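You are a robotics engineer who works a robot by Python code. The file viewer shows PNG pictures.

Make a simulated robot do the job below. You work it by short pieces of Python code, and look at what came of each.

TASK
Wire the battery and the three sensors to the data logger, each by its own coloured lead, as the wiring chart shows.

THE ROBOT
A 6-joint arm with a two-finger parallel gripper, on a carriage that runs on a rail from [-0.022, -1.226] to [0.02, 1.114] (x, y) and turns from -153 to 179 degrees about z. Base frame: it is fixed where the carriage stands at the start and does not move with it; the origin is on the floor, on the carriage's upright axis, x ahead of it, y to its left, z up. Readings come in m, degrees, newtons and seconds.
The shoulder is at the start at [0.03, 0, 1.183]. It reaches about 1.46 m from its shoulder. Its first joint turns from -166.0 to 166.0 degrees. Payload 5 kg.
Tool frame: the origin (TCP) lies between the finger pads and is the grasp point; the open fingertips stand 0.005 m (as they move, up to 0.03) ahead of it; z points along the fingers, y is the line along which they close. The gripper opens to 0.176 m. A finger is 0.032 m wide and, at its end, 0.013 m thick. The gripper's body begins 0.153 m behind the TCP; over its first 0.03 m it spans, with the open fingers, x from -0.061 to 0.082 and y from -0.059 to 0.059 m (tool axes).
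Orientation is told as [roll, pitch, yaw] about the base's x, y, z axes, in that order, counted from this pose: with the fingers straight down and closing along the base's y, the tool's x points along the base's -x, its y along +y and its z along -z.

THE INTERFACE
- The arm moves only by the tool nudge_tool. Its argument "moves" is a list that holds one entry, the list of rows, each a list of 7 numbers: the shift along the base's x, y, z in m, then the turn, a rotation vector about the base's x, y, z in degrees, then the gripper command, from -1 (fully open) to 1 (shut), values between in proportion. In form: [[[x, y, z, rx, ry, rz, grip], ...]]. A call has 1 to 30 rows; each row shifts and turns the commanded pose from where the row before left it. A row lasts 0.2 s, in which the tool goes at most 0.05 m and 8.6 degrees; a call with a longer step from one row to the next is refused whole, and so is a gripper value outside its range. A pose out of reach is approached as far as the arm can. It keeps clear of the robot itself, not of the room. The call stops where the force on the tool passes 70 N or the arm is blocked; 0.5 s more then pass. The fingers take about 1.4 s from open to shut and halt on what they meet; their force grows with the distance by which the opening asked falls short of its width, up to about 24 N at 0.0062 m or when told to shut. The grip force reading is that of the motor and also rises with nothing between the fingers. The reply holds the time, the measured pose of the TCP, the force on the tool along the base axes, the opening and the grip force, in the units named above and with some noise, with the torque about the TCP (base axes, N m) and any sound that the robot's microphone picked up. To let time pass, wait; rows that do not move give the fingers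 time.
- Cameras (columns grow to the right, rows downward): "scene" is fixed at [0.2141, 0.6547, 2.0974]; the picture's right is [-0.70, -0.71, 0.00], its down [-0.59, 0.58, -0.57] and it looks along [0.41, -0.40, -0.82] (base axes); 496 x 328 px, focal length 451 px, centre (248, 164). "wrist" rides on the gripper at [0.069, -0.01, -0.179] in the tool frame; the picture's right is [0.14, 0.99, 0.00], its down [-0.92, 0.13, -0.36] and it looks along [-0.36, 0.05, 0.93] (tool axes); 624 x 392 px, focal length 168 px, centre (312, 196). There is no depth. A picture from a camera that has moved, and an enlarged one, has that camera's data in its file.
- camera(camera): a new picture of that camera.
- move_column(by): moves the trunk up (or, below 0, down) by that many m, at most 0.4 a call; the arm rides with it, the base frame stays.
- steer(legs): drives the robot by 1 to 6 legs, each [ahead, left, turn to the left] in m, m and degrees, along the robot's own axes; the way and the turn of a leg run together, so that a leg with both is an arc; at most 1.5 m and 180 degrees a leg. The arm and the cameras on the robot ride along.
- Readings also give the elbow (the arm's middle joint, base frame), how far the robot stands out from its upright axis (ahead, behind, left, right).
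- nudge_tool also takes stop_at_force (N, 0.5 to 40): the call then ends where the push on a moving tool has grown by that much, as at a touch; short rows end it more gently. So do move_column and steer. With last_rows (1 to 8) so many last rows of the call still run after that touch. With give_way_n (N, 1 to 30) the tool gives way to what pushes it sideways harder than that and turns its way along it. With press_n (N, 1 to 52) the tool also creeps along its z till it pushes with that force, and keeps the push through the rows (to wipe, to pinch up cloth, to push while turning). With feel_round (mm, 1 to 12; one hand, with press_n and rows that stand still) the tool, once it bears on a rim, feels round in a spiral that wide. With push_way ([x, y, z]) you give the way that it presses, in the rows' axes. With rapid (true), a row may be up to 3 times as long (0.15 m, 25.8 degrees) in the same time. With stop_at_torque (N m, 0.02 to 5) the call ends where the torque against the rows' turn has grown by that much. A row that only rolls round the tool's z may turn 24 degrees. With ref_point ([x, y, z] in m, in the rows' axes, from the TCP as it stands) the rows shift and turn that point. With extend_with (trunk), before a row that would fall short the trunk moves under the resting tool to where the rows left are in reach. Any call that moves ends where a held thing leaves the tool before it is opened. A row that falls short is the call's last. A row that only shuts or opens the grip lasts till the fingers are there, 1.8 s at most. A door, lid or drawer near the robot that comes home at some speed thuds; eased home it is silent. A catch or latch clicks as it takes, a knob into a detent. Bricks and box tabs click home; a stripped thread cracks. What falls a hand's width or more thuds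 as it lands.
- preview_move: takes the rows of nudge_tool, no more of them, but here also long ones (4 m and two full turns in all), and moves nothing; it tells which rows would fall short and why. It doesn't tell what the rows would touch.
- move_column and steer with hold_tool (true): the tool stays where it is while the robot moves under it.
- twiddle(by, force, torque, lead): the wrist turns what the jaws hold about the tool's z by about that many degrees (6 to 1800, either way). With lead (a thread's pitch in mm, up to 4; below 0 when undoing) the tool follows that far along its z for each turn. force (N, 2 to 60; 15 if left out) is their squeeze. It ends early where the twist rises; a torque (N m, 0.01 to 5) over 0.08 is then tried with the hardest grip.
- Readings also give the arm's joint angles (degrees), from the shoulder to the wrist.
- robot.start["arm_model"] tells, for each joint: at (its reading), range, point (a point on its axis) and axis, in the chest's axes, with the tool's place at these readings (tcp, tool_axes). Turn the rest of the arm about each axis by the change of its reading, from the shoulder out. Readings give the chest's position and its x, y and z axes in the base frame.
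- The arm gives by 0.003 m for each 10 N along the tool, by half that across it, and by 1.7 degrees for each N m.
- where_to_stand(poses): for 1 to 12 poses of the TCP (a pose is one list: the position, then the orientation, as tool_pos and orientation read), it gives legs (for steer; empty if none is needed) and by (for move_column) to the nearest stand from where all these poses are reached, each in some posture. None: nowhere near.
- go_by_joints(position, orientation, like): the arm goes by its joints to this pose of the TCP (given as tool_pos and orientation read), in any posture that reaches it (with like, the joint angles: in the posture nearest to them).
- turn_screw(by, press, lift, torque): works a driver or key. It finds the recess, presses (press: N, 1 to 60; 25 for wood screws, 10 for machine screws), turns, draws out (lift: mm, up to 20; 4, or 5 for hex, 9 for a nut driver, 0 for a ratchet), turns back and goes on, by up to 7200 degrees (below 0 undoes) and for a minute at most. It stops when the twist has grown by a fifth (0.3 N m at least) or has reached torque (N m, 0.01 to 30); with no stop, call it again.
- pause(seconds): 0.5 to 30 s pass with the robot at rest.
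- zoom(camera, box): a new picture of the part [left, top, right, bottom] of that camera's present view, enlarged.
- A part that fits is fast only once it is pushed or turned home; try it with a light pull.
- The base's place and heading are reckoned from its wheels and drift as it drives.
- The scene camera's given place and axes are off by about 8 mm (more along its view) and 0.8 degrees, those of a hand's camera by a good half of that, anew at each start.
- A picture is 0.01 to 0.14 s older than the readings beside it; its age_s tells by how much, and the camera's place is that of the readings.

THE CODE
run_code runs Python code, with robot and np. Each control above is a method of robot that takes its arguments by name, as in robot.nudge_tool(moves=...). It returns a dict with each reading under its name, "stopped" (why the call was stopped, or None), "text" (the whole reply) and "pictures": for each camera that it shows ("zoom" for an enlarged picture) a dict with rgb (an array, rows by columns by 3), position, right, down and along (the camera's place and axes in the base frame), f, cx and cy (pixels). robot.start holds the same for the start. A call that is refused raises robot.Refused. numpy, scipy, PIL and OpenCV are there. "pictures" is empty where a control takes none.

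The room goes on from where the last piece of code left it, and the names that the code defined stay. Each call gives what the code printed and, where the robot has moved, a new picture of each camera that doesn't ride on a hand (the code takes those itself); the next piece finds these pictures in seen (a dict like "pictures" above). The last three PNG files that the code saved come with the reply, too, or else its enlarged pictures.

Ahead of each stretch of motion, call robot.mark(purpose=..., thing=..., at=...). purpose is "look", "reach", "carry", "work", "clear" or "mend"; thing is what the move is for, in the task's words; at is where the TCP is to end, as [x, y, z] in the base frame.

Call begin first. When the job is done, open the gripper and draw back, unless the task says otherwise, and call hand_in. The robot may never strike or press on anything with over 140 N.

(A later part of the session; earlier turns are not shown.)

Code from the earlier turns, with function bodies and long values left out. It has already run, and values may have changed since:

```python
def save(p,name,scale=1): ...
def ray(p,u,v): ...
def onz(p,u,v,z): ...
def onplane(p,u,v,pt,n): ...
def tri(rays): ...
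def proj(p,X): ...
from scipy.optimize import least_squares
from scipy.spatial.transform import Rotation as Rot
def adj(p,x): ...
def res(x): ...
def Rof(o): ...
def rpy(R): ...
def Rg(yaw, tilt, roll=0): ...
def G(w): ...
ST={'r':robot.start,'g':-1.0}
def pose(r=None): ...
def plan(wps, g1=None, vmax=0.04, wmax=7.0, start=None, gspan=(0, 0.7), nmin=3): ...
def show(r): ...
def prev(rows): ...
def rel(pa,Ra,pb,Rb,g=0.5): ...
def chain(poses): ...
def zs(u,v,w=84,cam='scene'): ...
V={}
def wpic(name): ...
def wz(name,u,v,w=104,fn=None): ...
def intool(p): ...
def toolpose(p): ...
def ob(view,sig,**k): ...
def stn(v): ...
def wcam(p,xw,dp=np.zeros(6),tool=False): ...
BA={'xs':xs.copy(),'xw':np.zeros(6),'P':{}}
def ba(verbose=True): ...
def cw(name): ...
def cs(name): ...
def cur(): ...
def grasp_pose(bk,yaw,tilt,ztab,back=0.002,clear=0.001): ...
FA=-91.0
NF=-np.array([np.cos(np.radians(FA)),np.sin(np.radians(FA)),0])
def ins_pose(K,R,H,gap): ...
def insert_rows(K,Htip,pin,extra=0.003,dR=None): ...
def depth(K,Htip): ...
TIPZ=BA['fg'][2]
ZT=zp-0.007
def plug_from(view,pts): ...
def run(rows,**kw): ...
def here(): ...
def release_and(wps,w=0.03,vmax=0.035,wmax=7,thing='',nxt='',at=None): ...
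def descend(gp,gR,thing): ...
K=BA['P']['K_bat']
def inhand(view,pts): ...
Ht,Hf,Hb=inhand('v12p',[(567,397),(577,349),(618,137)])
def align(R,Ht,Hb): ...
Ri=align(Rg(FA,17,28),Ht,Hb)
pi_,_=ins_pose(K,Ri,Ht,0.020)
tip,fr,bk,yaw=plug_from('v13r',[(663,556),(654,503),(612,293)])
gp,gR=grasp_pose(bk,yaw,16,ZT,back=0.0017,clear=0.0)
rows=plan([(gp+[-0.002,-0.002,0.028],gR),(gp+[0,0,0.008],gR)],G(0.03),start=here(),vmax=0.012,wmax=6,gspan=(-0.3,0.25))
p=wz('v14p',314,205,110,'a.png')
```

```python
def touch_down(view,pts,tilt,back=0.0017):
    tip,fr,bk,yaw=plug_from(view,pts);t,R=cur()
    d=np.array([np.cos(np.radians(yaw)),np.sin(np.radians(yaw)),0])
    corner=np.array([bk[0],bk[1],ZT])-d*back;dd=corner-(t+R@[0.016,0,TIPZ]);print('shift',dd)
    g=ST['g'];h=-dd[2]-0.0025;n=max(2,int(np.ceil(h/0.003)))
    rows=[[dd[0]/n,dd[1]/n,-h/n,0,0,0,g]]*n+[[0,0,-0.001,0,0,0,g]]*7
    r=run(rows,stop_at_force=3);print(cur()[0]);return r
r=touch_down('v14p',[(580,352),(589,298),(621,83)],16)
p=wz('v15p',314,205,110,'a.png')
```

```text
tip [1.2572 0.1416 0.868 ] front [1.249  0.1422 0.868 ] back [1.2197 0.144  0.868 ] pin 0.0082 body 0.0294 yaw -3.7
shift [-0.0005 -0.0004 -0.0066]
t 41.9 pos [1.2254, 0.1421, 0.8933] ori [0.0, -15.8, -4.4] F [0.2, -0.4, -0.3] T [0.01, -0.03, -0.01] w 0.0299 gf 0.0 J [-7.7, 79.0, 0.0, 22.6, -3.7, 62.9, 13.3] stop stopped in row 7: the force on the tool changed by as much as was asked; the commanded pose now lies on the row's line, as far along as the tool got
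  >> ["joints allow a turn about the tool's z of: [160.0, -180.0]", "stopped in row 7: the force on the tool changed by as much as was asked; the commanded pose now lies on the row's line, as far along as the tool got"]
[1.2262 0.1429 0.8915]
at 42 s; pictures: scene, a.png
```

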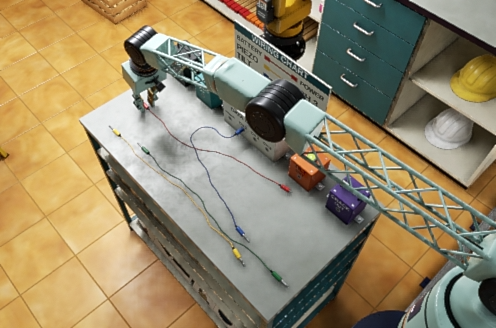

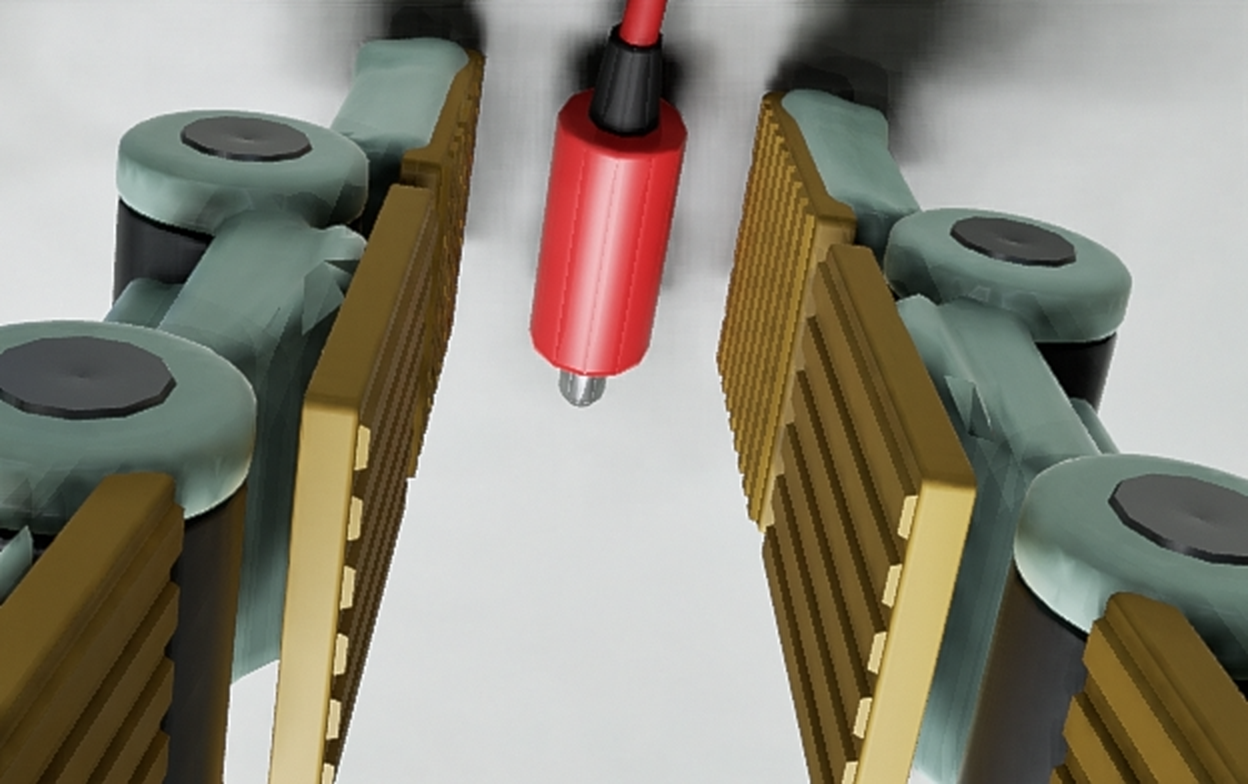

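```python
r=run([[0,0,0,0,0,0,1.0]])
p=wz('v16p',314,205,110,'a.png');print(cur()[0])
```

```text
t 42.8 pos [1.2254, 0.142, 0.8932] ori [0.0, -15.9, -4.4] F [-0.1, 1.1, 0.1] T [0.03, 0.0, 0.01] w 0.0142 gf 23.6 J [-7.7, 78.9, 0.0, 22.7, -3.7, 62.8, 13.4] stop None
  >> ['mean force: [0.19, -0.02, 0.01]', "joints allow a turn about the tool's z of: [160.0, -180.0]"]
[1.2261 0.1429 0.8914]
at 43 s; pictures: scene, a.png
```

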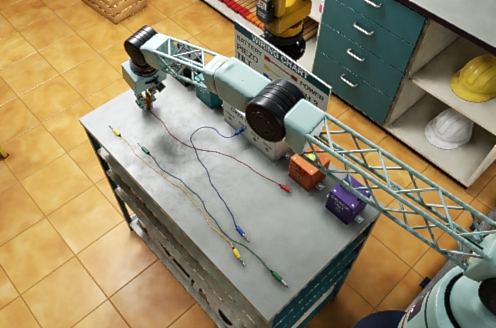

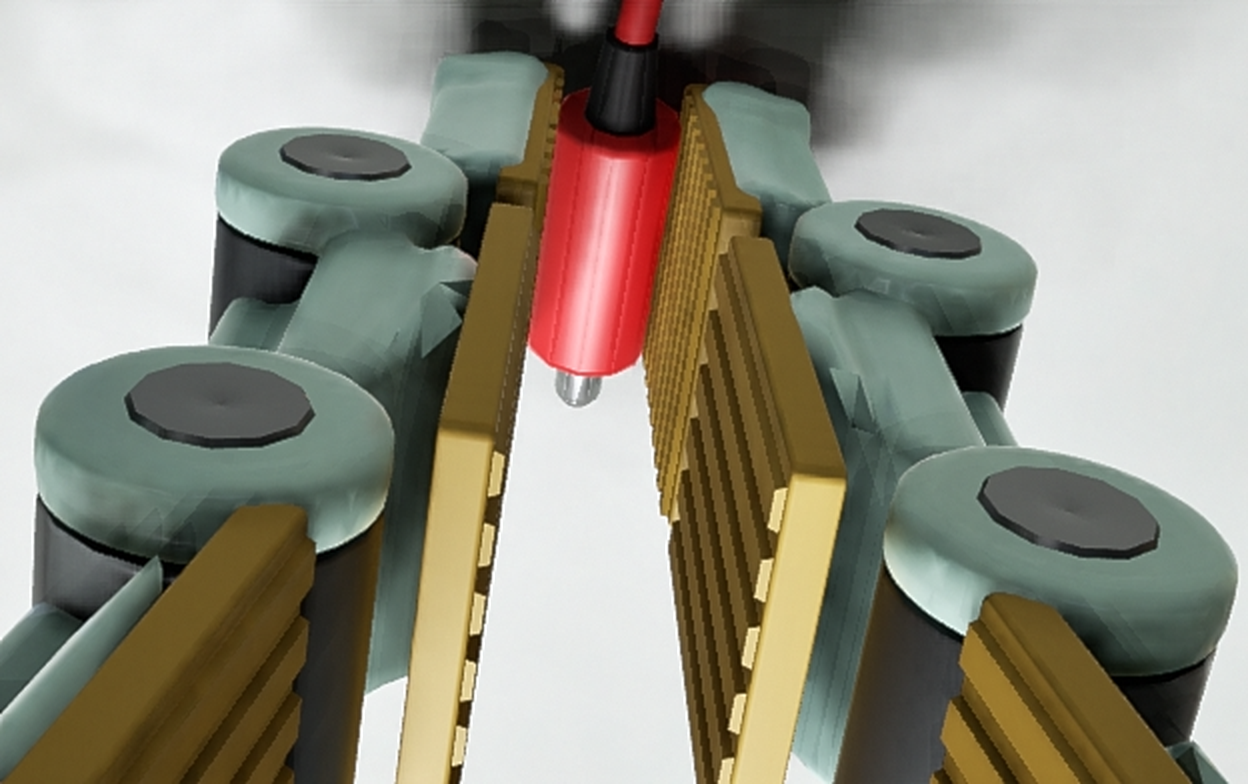

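```python
def inhand(view,pts):
    c=cw(view);t,R=toolpose(V[view]);z=(t+R@[0.016,0,TIPZ])[2]+0.0068
    H=[R.T@(onz(c,u/2,v/2,z)-t) for u,v in pts]
    d=H[0]-H[2];print('in tool',*H,'pin',round(np.linalg.norm(H[0]-H[1]),4),'body',round(np.linalg.norm(H[1]-H[2]),4),'skew',np.degrees(d[1]/np.linalg.norm(d)).round(1),'tilt',np.degrees(np.arctan2(d[2],-d[0])).round(1));return H
Ht,Hf,Hb=inhand('v16p',[(577,394),(585,342),(619,125)])
Ri=align(Rg(FA,16,28),Ht,Hb);pi_,_=ins_pose(K,Ri,Ht,0.020);print(pi_,rpy(Ri))
robot.mark(purpose='carry',thing='red lead, to the battery',at=[float(x) for x in pi_])
rows=plan([([1.222,0.135,0.925],Rg(-9,17,1)),([1.24,0.082,0.94],Rg(-50,19,15)),(pi_,Ri)],start=here(),vmax=0.018,wmax=6)
r=run(rows);depth(K,Ht)
p=wpic('v17');save(p,'w.png',2);p=wz('v17p',314,205,110,'a.png');print(proj(cw('v17p'),K)*2)
```

```text
in tool [-0.0243  0.0002  0.0325] [-0.0167  0.0001  0.0303] [ 0.0117 -0.0003  0.0222] pin 0.0079 body 0.0296 skew 0.7 tilt 15.9
[1.2535 0.0293 0.927 ] [ 28.8919 -13.6912 -99.2094]
t 47.1 pos [1.2532, 0.0282, 0.9273] ori [28.9, -13.8, -99.2] F [0.4, 0.5, -0.4] T [-0.01, 0.03, -0.02] w 0.0142 gf 24.2 J [-6.5, 71.7, 0.0, 40.2, -27.5, 45.9, 117.6] stop None
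  >> ["joints allow a turn about the tool's z of: [50.0, -290.0]"]
pin depth -0.0196 lateral [ 0.0007 -0.      0.0015] rpy [ 28.9763 -13.7087 -99.3318]
[548.0843 507.3656]
at 47 s; pictures: scene, w.png, a.png
```

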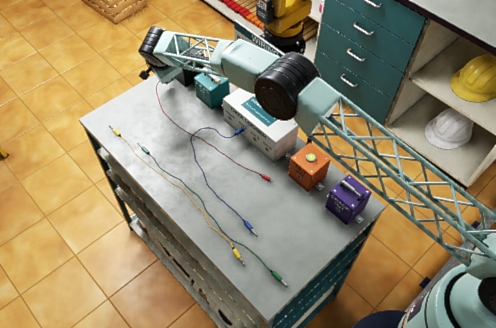

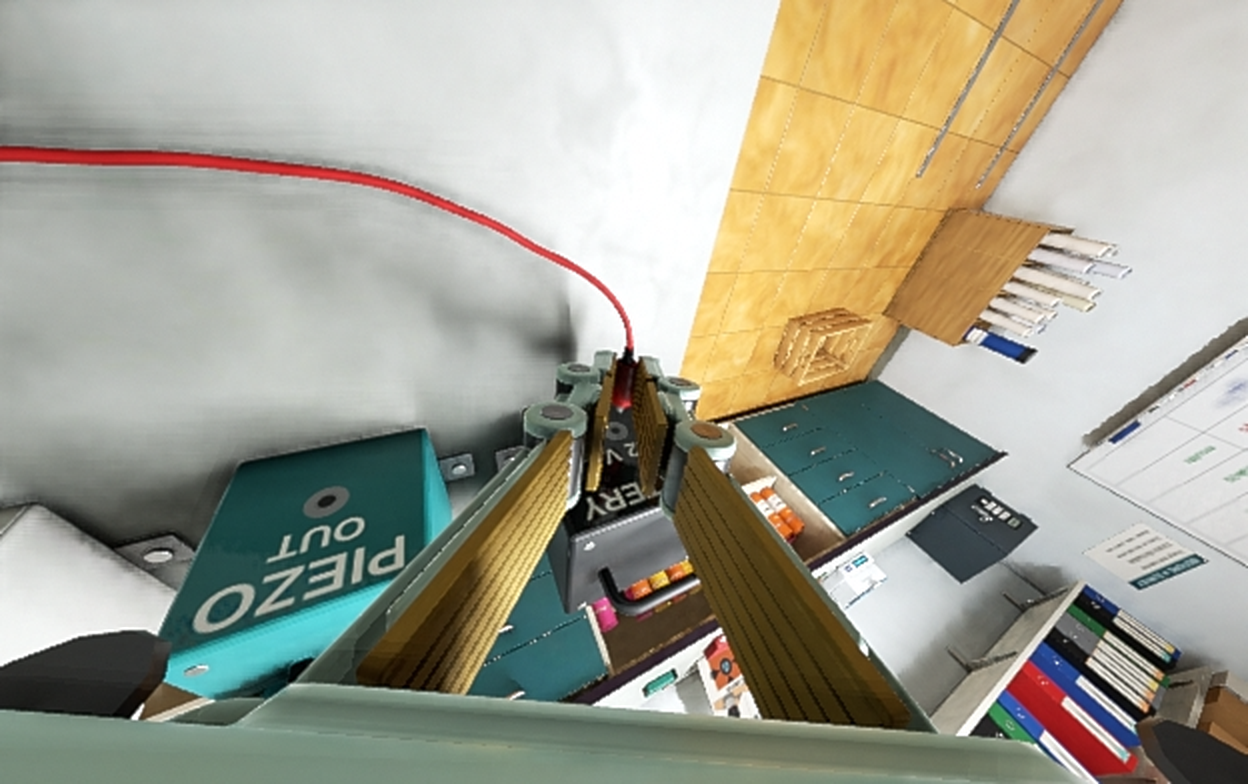

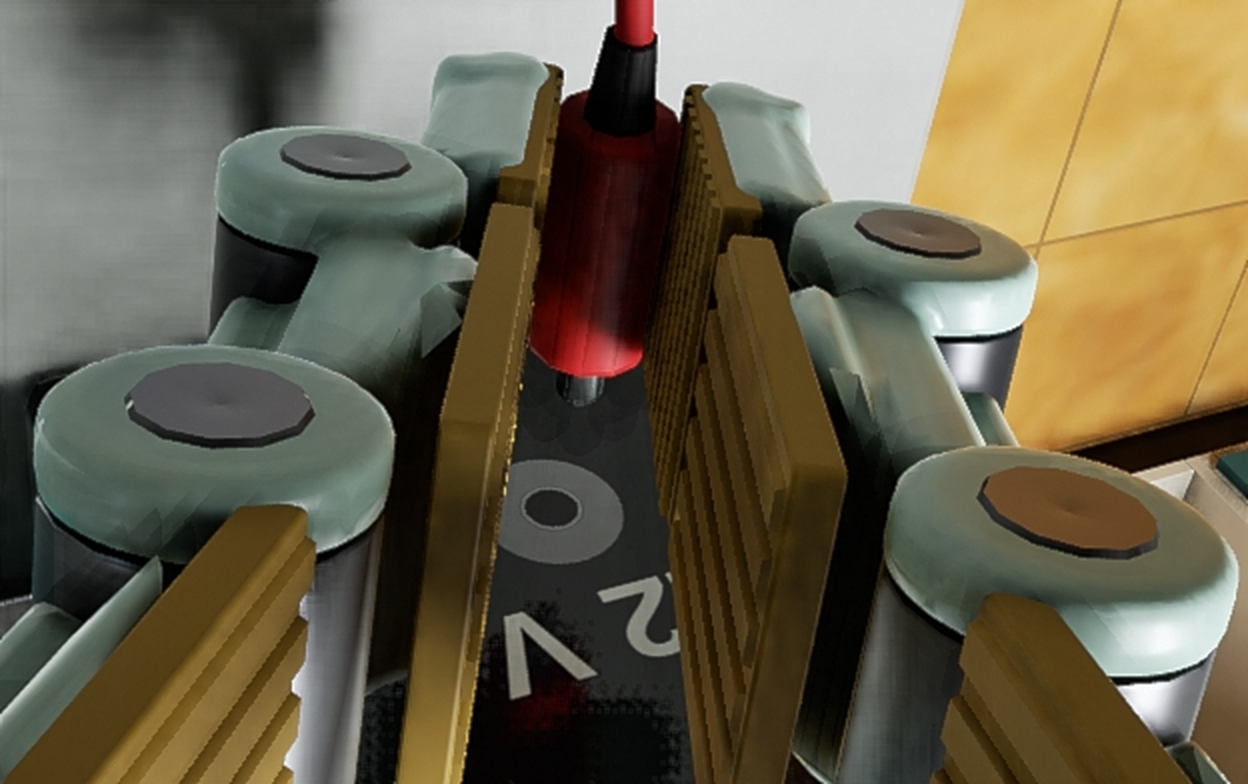

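```python
ob('v17p',2,K_bat=(552,509));ob('v17',1.5,K_piezo=(326,501));ba(False)
def sock(name,view,uv):
    K0=BA['P']['K_'+name];K=onplane(cw(view),uv[0]/2,uv[1]/2,K0,NF);print('socket',K,'map',K0);return K
def retip(view,uv,H):
    # keep the tip's depth in the hand, take its sideways place from this picture
    q=wcam(V[view],BA['xw'],tool=True);o,d=ray(q,uv[0]/2,uv[1]/2);X=o+d*np.dot(H-o,d);print('tip moved in hand',X-H);return X
K=sock('bat','v17p',(552,509));Ht=retip('v17p',(581,394),Ht)
robot.mark(purpose='work',thing='red lead, plug into the battery',at=[float(x) for x in ins_pose(K,cur()[1],Hf,0)[0]])
rows=insert_rows(K,Ht,0.008,extra=0.003)
r=run(rows,stop_at_force=8);depth(K,Ht)
p=wz('v18p',314,205,110,'a.png')
```

```text
cost 30.4 n 130 scene [-0.6027  0.6054  0.1326] [-0.0104  0.0017 -0.0017] wrist [-0.1588  0.1398 -0.1437] [-0.0021 -0.0007  0.0081] sd [0.0006 0.0003 0.0013]
g [ 0.8681  0.9053  0.     -0.0184] sd [0.0016 0.0014 0.0016 0.0016] fing [ 0.0157  0.0211  0.028  -0.0119]
socket [ 1.2643 -0.0233  0.9055] map [ 1.2644 -0.0233  0.9053]
tip moved in hand [ 0.0001  0.0005 -0.    ]
gap 0.0199 lateral [-0.0007  0.     -0.0015]
t 50.4 pos [1.2532, 0.0061, 0.9273] ori [28.7, -13.5, -99.0] F [-0.5, 5.0, 0.0] T [0.1, -0.02, 0.04] w 0.0142 gf 23.3 J [-5.3, 71.1, 0.0, 41.7, -27.1, 44.5, 116.5] stop stopped in row 12: the force on the tool changed by as much as was asked; the commanded pose now lies on the row's line, as far along as the tool got
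  >> ["joints allow a turn about the tool's z of: [50.0, -290.0]", "stopped in row 12: the force on the tool changed by as much as was asked; the commanded pose now lies on the row's line, as far along as the tool got"]
pin depth 0.0024 lateral [ 0.0001 -0.      0.0003] rpy [ 28.8654 -13.5999 -99.0502]
at 50 s; pictures: scene, a.png
```

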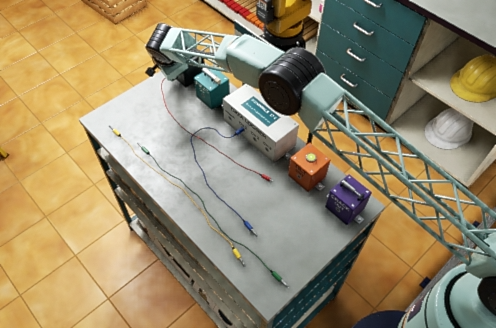

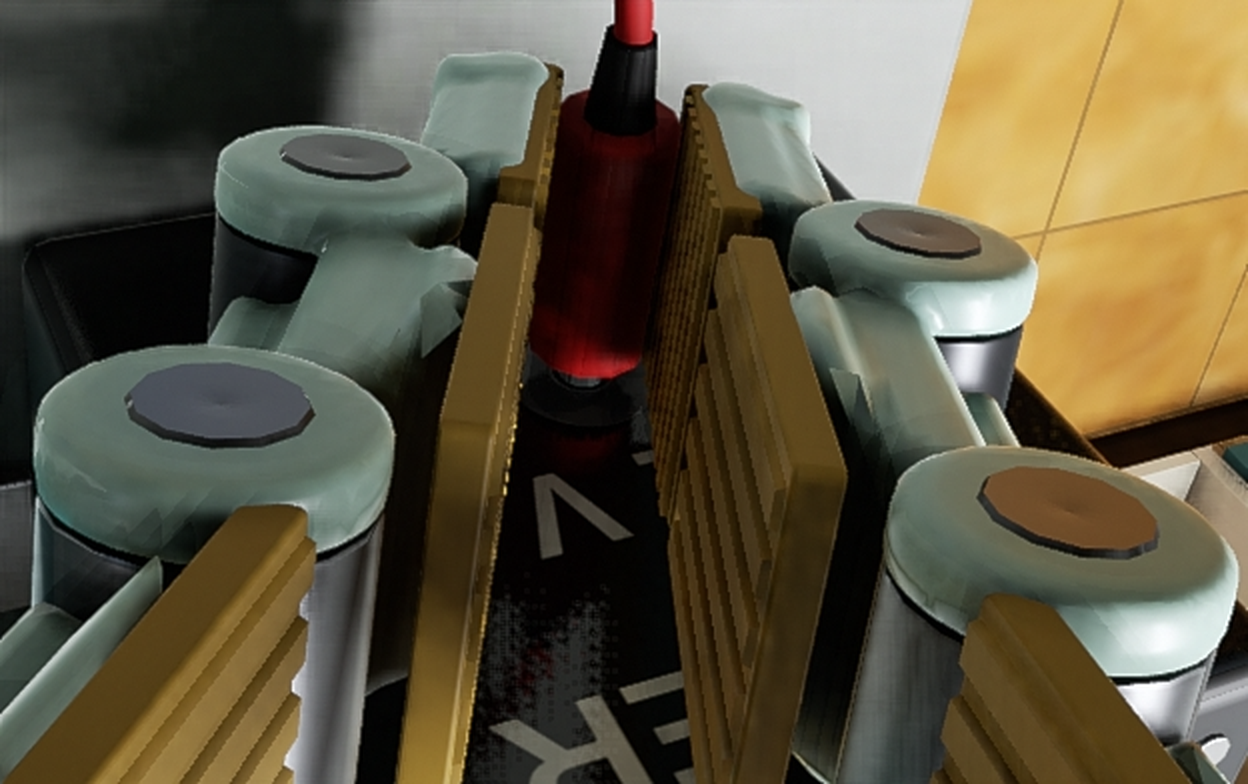

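```python
r=run([[*map(float,-NF*0.0015),0,0,0,1.0]]*6,stop_at_force=20);depth(K,Ht)
p=wz('v19p',314,205,110,'a.png')
```

```text
t 52.1 pos [1.2537, 0.0006, 0.9271] ori [28.8, -13.4, -98.9] F [-0.5, 9.2, 0.7] T [0.1, -0.16, 0.12] w 0.0142 gf 23.4 J [-4.9, 70.9, 0.0, 42.1, -26.9, 44.0, 116.1] stop None
  >> ["joints allow a turn about the tool's z of: [50.0, -290.0]", 'heard: snap']
pin depth 0.0081 lateral [-0.0006  0.      0.0002] rpy [ 28.9155 -13.4358 -98.8968]
at 52 s; pictures: scene, a.png
```

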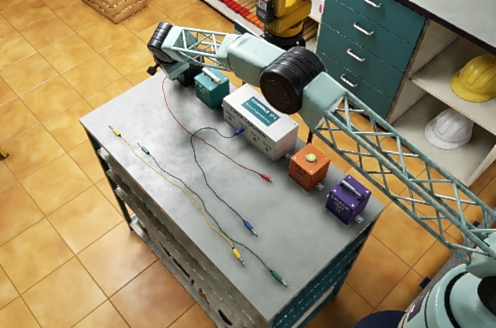

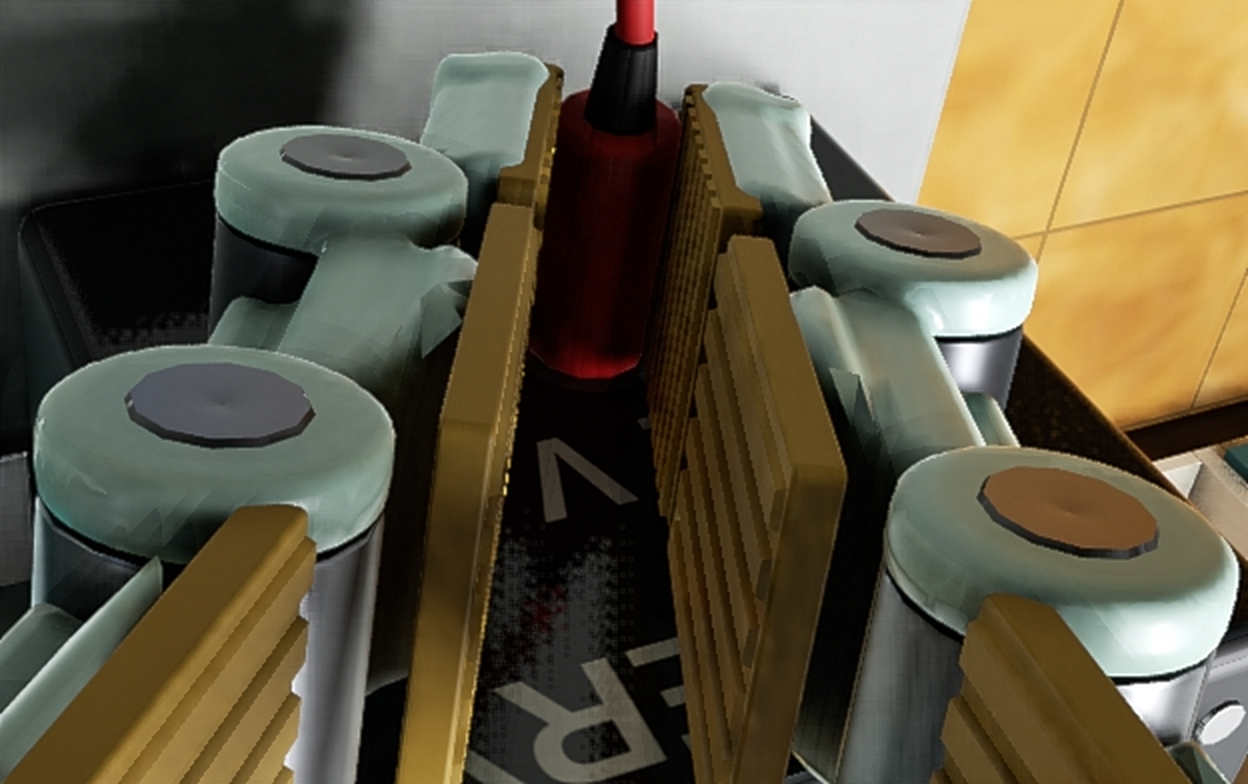

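```python
def pull(Fy):
    d=(Fy+3.0)*0.00034
    r=run([[*map(float,NF*d/2),0,0,0,1.0]]*2+[[0,0,0,0,0,0,1.0]]*2);depth(K,Ht);return r
r=pull(9.2)
V['s19']=zs(262,176,84);save(V['s19'],'a.png',2)
V['s19w']=zs(205,190,220);save(V['s19w'],'b.png',2)
```

```text
t 52.9 pos [1.2538, 0.0007, 0.927] ori [28.7, -13.6, -99.1] F [0.3, 2.5, -0.1] T [0.03, 0.02, 0.06] w 0.0142 gf 23.4 J [-5.0, 71.0, 0.0, 41.8, -27.0, 44.4, 116.2] stop None
  >> ['mean force: [0.35, 2.82, -0.56]', "joints allow a turn about the tool's z of: [50.0, -290.0]"]
pin depth 0.0083 lateral [-0.0001  0.     -0.0013] rpy [ 28.8762 -13.4889 -99.1197]
at 53 s; pictures: scene, a.png, b.png
```

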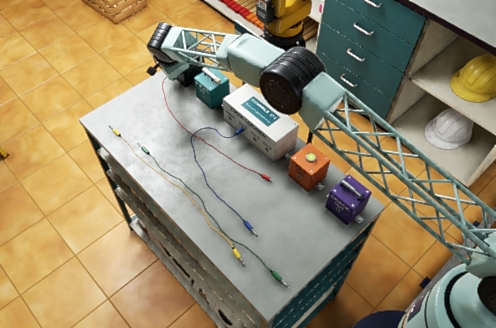

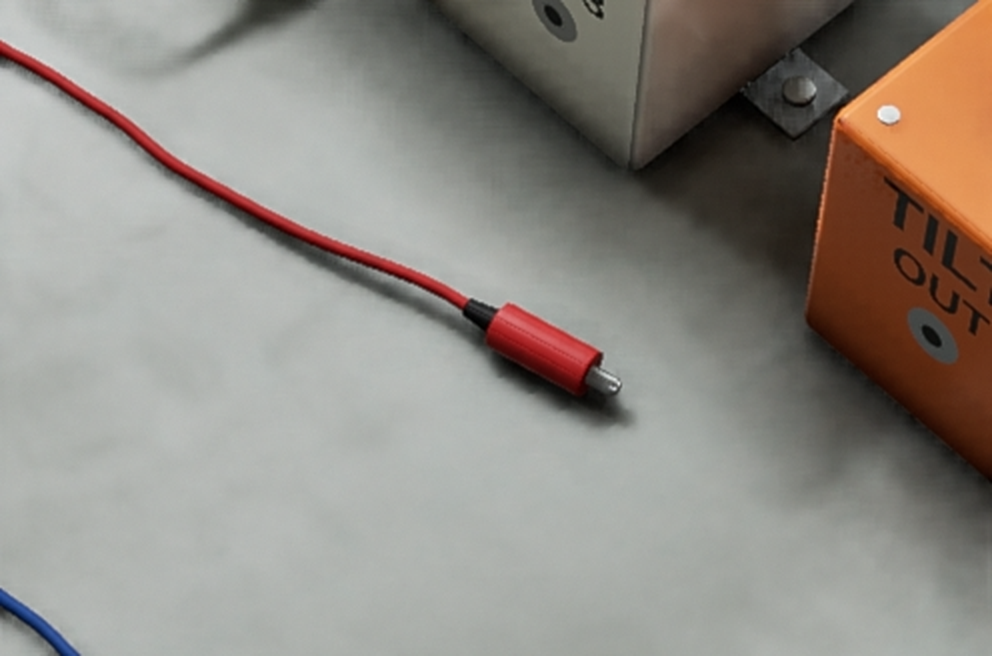

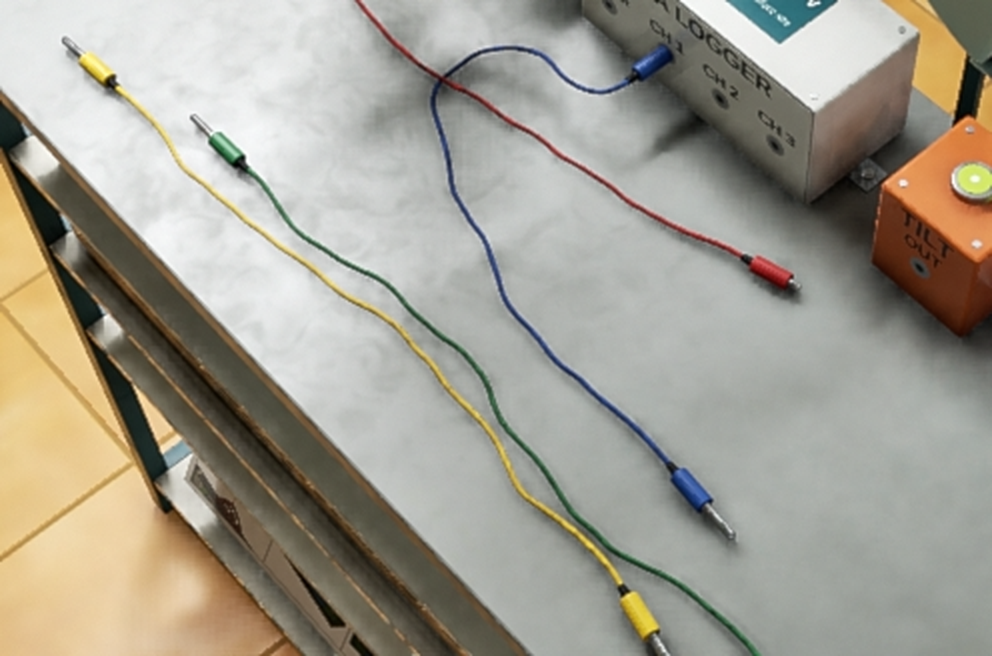

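```python
r=run([[*map(float,NF*0.003),0,0,0,1.0]]+[[0,0,0,0,0,0,1.0]]*2);depth(K,Ht)
tip,fr,bk,yaw=plug_from('s19',[(618,386),(589,373),(499,324)])
AM=robot.start['arm_model']
def fk(q):
    T=np.eye(4)
    for i in range(7):
        if i==2:continue
        a=np.array(AM['axis'][i]);a=a/np.linalg.norm(a);pt=np.array(AM['point'][i]);Rm=Rot.from_rotvec(a*np.radians(q[i]-AM['at'][i])).as_matrix()
        M=np.eye(4);M[:3,:3]=Rm;M[:3,3]=pt-Rm@pt;T=T@M
    return T[:3,:3]@np.array(AM['tcp'])+T[:3,3],T[:3,:3]@np.array(AM['tool_axes']).T
def ik(p,R,base=(0,0),q0=None):
    q0=np.array(q0 if q0 is not None else [0,45,0,90,0,45,120.]);idx=[0,1,3,4,5,6]
    def f(x):
        q=q0.copy();q[idx]=x;a,B=fk(q);return np.r_[(a+[base[0],base[1],1.1834]-p)*10,Rot.from_matrix(B@R.T).as_rotvec()]
    s=least_squares(f,q0[idx]);q=q0.copy();q[idx]=s.x;return q.round(1),round(s.cost,6)
for tilt in(8,12,16):
    gp,gR=grasp_pose(bk,yaw,tilt,ZT,0.0017,0);print(tilt,gp,ik(gp,gR))
for nm,b,y in[('blue',[0.65,0.2],-194),('yel',[0.603,0.292],-194),('grn',[0.476,0.261],-180)]:
    for by in(0,0.45,0.55,0.62):
        gp,gR=grasp_pose(b,y,10,ZT,0.0017,0);print(nm,by,ik(gp,gR,(0.018*by,by)))
```

```text
t 53.6 pos [1.2539, 0.001, 0.9269] ori [28.8, -14.0, -99.3] F [0.3, -4.5, 0.7] T [-0.08, 0.04, -0.03] w 0.0142 gf 23.9 J [-5.2, 71.2, 0.0, 41.5, -27.6, 44.7, 116.8] stop None
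  >> ['mean force: [0.15, -3.84, 0.24]', "joints allow a turn about the tool's z of: [50.0, -290.0]"]
pin depth 0.0082 lateral [ 0.0004 -0.     -0.0013] rpy [ 28.8691 -13.9428 -99.301 ]
tip [0.6952 0.0423 0.8681] front [0.7036 0.0451 0.8681] back [0.7319 0.0515 0.8681] pin 0.0089 body 0.0291 yaw -166.0
8 [0.722 0.049 0.891] (array([ -4.7,  44.1,   0. , 108.7,  -2.3,  35.1, 172.6]), np.float64(0.0))
12 [0.7241 0.0495 0.8918] (array([ -5. ,  45.6,   0. , 105.2,  -2.9,  41.1, 173.3]), np.float64(0.0))
16 [0.7262 0.0501 0.8924] (array([ -5.3,  47.2,   0. , 101.7,  -3.3,  47. , 173.8]), np.float64(0.0))
blue 0 (array([-15.8,  42.1,   0. , 115. ,   9.4,  31.9, 201.4]), np.float64(0.0))
blue 0.45 (array([ 21.7,  42.8,   0. , 112.9,  -2.4,  34.3, 174.4]), np.float64(0.0))
blue 0.55 (array([ 28.8,  44.7,   0. , 107.2,  -4.2,  37.8, 168.7]), np.float64(0.0))
blue 0.62 (array([ 33.4,  46.5,   0. , 102.1,  -5. ,  40.9, 164.7]), np.float64(0.0))
yel 0 (array([-24.3,  41.6,   0. , 116.7,  12.4,  30.2, 207.2]), np.float64(0.0))
yel 0.45 (array([ 15.5,  39.8,   0. , 122.6,  -0.6,  27.6, 179. ]), np.float64(0.0))
yel 0.55 (array([ 23.9,  41. ,   0. , 118.5,  -3.4,  30.4, 173.2]), np.float64(0.0))
yel 0.62 (array([ 29.2,  42.3,   0. , 114.5,  -4.8,  33. , 169.1]), np.float64(0.0))
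grn 0 (array([-27.8,  37.2,   0. , 132.2,  13.7,  20. , 194.5]), np.float64(0.0))
grn 0.45 (array([ 21.2,  36.2,   0. , 136.8, -12.7,  16.7, 171.2]), np.float64(0.0))
grn 0.55 (array([ 30.8,  37.4,   0. , 131.6, -14.9,  20.3, 163.6]), np.float64(0.0))
grn 0.62 (array([ 36.6,  38.6,   0. , 126.8, -15.1,  23.4, 157.8]), np.float64(0.0))
at 54 s; pictures: scene
```

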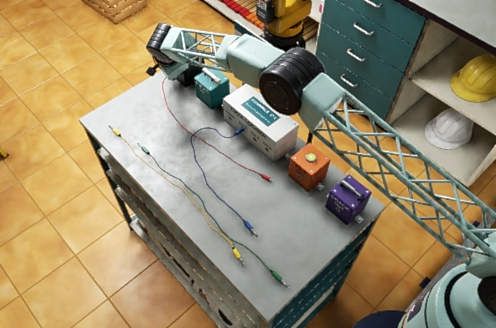

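```python
FLIP=np.diag([-1.,-1,1])
def grasp_pose(bk,yaw,tilt,ztab,back=0.002,clear=0.0,side=-1):
    # side: which side of the tool's x the pin is on
    R=Rg(yaw,tilt)@(FLIP if side>0 else np.eye(3));d=np.array([np.cos(np.radians(yaw)),np.sin(np.radians(yaw)),0])
    corner=np.array([bk[0],bk[1],ztab+clear])-d*back
    return corner-R@np.array([-side*0.016,0,TIPZ]),R
gp,gR=grasp_pose(bk,yaw,10,ZT,0.0035,0,side=1);print(gp,rpy(gR),ik(gp,gR,q0=[0,45,0,90,0,45,0]))
wps=[([1.02,0.085,0.985],Rof([8,-5,-50])),([0.78,0.062,0.96],Rof([0,8,5])),(gp+[0.002,0,0.035],gR),(gp+[0,0,0.010],gR)]
r=release_and(wps,thing='red lead',nxt='red lead, other plug',at=gp)
print(cur()[0]);p=wpic('v20');save(p,'w.png',2);p=wz('v20p',316,182,110,'a.png');print([proj(cw('v20p'),X)*2 for X in (tip,fr,bk)])
```

```text
[0.7248 0.0497 0.8914] [ 0.     10.     14.0133] (array([ 0, 45,  0, 90,  0, 45,  0]), np.float64(1.829556))
t 55.8 pos [1.2526, 0.0005, 0.9272] ori [29.2, -13.6, -99.4] F [-0.7, 0.1, -0.3] T [0.03, 0.01, 0.01] w 0.0298 gf 0.1 J [-5.1, 70.9, 0.0, 42.3, -27.6, 43.9, 117.2] stop None
  >> ['mean force: [-0.08, -0.04, -0.18]', "joints allow a turn about the tool's z of: [50.0, -290.0]"]
21 rows
t 60.5 pos [0.7249, 0.0528, 0.8996] ori [0.2, 10.3, 13.8] F [0.1, -0.7, 0.4] T [-0.02, -0.04, 0.01] w 0.0298 gf 0.1 J [-5.0, 44.4, 0.0, 106.3, -2.1, 39.6, -7.0] stop None
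  >> ["joints allow a turn about the tool's z of: [180.0, -160.0]"]
[0.7244 0.0534 0.9011]
[array([578.7017, 230.1835]), array([573.2434, 310.4767]), array([533.8481, 562.9766])]
at 60 s; pictures: scene, w.png, a.png
```

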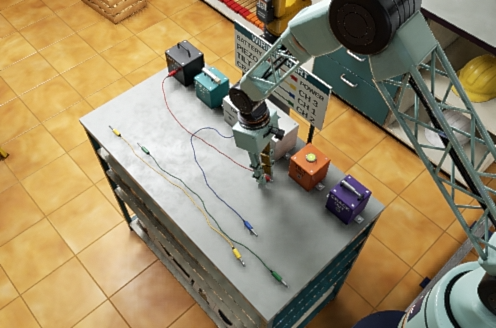

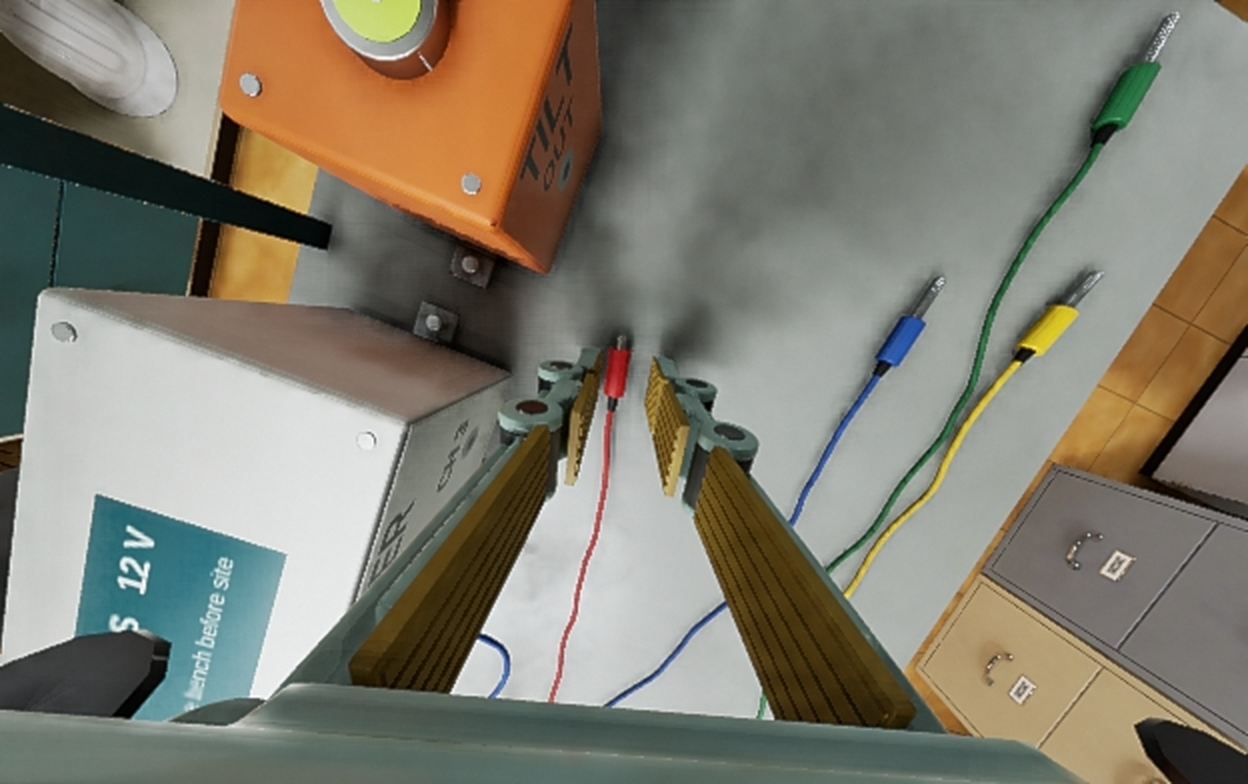

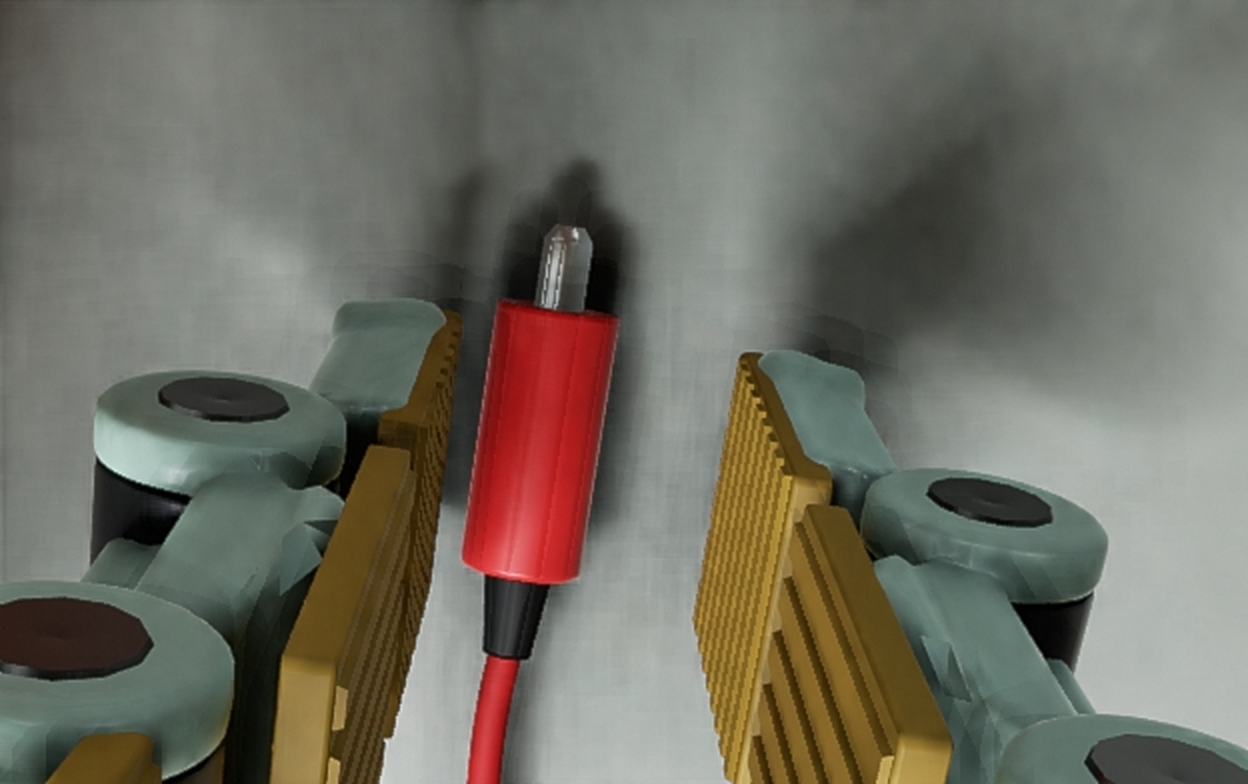

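```python
def touch_down(view,pts,back=0.0017,side=-1):
    tip,fr,bk,yaw=plug_from(view,pts);t,R=cur()
    d=np.array([np.cos(np.radians(yaw)),np.sin(np.radians(yaw)),0])
    corner=np.array([bk[0],bk[1],ZT])-d*back;dd=corner-(t+R@[-side*0.016,0,TIPZ])
    a=R[:,0]*side;dy=(yaw-np.degrees(np.arctan2(a[1],a[0]))+180)%360-180;print('shift',dd,'yaw error',round(dy,1))
    g=ST['g'];h=-dd[2]-0.0025;n=max(2,int(np.ceil(np.linalg.norm([dd[0],dd[1],h])/0.003)))
    rows=[[dd[0]/n,dd[1]/n,-h/n,0,0,0,g]]*n+[[0,0,-0.001,0,0,0,g]]*7
    r=run(rows,stop_at_force=3);print(cur()[0]);return r
r=touch_down('v20p',[(568,226),(558,308),(521,568)],back=0.0035,side=1)
p=wz('v21p',316,182,110,'a.png')
```

```text
tip [0.6952 0.0411 0.8681] front [0.704  0.0434 0.8681] back [0.733  0.0504 0.8681] pin 0.0091 body 0.0299 yaw -166.2
shift [ 0.0017 -0.0049 -0.0096] yaw error -0.0
t 62.3 pos [0.7279, 0.0484, 0.8917] ori [0.1, 10.2, 13.8] F [0.4, -0.3, 0.3] T [-0.05, -0.01, 0.01] w 0.0298 gf 0.0 J [-4.6, 45.1, 0.0, 106.2, -2.3, 38.9, -7.2] stop stopped in row 7: the force on the tool changed by as much as was asked; the commanded pose now lies on the row's line, as far along as the tool got
  >> ["joints allow a turn about the tool's z of: [180.0, -160.0]", "stopped in row 7: the force on the tool changed by as much as was asked; the commanded pose now lies on the row's line, as far along as the tool got"]
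[0.7278 0.0475 0.89  ]
at 62 s; pictures: scene, a.png
```

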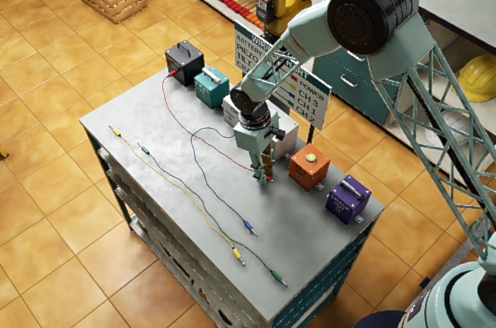

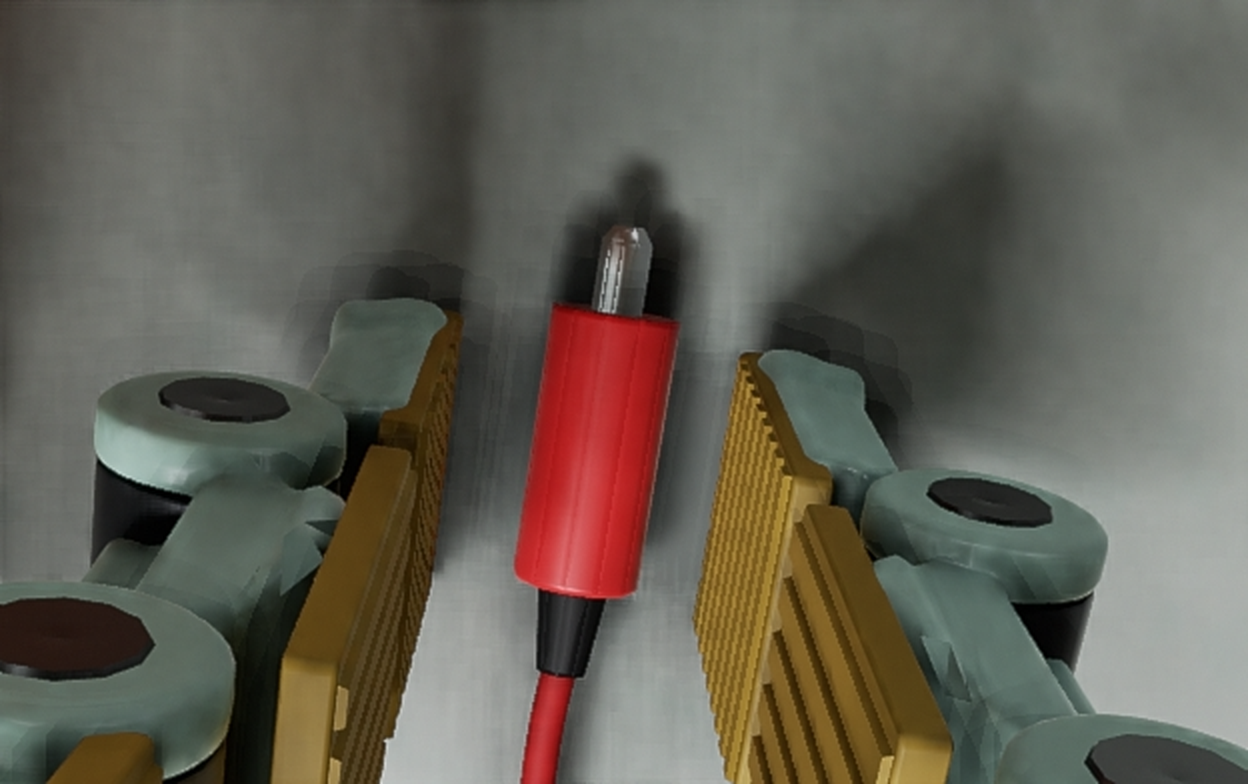

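```python
r=run([[0,0,0,0,0,0,1.0]])
p=wz('v22p',316,182,110,'a.png');print(cur()[0])
```

```text
t 62.8 pos [0.728, 0.0485, 0.8918] ori [0.1, 10.2, 13.8] F [-0.7, 0.3, 0.7] T [0.0, 0.02, -0.01] w 0.0134 gf 22.7 J [-4.6, 45.1, 0.0, 106.2, -2.3, 38.9, -7.2] stop None
  >> ['mean force: [0.21, -0.16, 0.38]', "joints allow a turn about the tool's z of: [180.0, -160.0]"]
[0.7278 0.0475 0.8901]
at 63 s; pictures: scene, a.png
```

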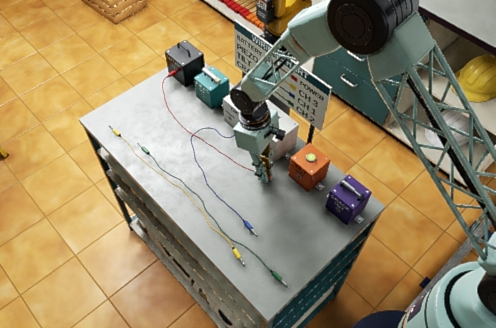

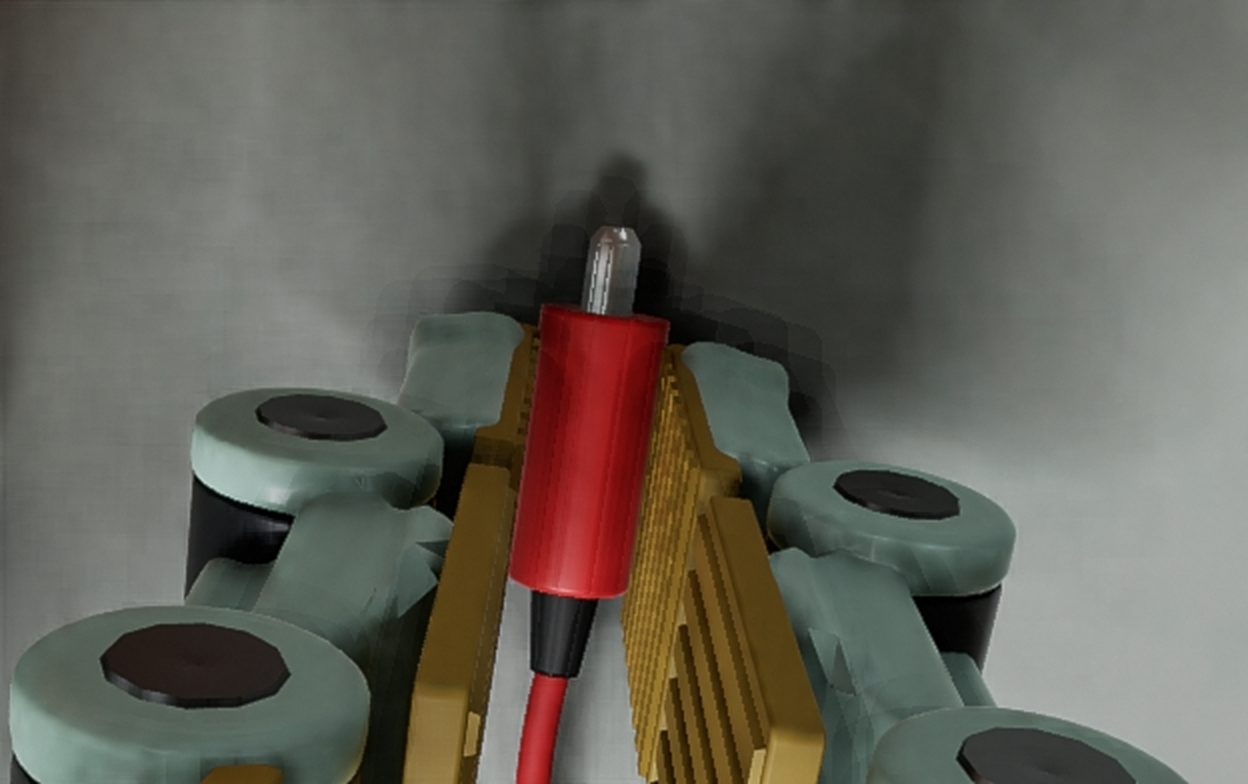

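```python
def inhand(view,pts,side=-1):
    c=cw(view);t,R=toolpose(V[view]);z=(t+R@[-side*0.016,0,TIPZ])[2]+0.0068
    H=[R.T@(onz(c,u/2,v/2,z)-t) for u,v in pts]
    d=H[0]-H[2];print('in tool',*H,'pin',round(np.linalg.norm(H[0]-H[1]),4),'body',round(np.linalg.norm(H[1]-H[2]),4),'skew',np.degrees(d[1]/np.linalg.norm(d)).round(1),'tilt',np.degrees(np.arctan2(d[2],side*d[0])).round(1));return H
Ht,Hf,Hb=inhand('v22p',[(616,228),(605,314),(569,584)],1)
K=BA['P']['K_power'];Ri=align(Rg(FA,10)@FLIP,Ht,Hb);pi_,_=ins_pose(K,Ri,Ht,0.022);print(pi_,rpy(Ri))
print('chart post',onz(cw('v20'),328/2,237/2,ZT))
robot.mark(purpose='carry',thing='red lead, to POWER',at=[float(x) for x in pi_])
rows=plan([([0.74,0.058,0.93],Rg(-162,10)@FLIP),([0.85,0.08,0.965],Rg(-130,10)@FLIP),([0.94,0.062,0.95],Rg(-98,10)@FLIP),(pi_,Ri)],start=here(),vmax=0.025,wmax=6.5);print(len(rows));prev(rows)
```

```text
in tool [ 0.0272 -0.0004  0.0289] [ 0.0182 -0.0002  0.0273] [-0.011  0.     0.022] pin 0.0091 body 0.0297 skew -0.6 tilt 10.2
[0.9599 0.0363 0.9288] [-0.0013 10.244  88.3929]
chart post [ 0.707  -0.1434  0.861 ]
16
every row is in reach
at 63 s; pictures: scene
```

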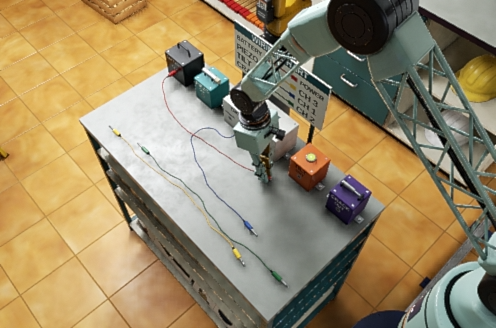

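```python
r=run(rows);depth(K,Ht)
p=wpic('v23');save(p,'w.png',2);p=wz('v23p',316,182,110,'a.png');print(proj(cw('v23p'),K)*2)
```

```text
t 66.4 pos [0.9587, 0.0363, 0.9307] ori [0.0, 10.1, 88.3] F [0.7, 0.1, -0.8] T [0.02, 0.04, 0.01] w 0.0139 gf 23.4 J [-5.8, 53.7, 0.0, 77.0, -12.9, 51.4, -74.3] stop None
  >> ["joints allow a turn about the tool's z of: [240.0, -90.0]"]
pin depth -0.0221 lateral [-0.0018  0.      0.0025] rpy [ 0.103  10.2443 88.169 ]
[624.5141  13.1374]
at 66 s; pictures: scene, w.png, a.png
```

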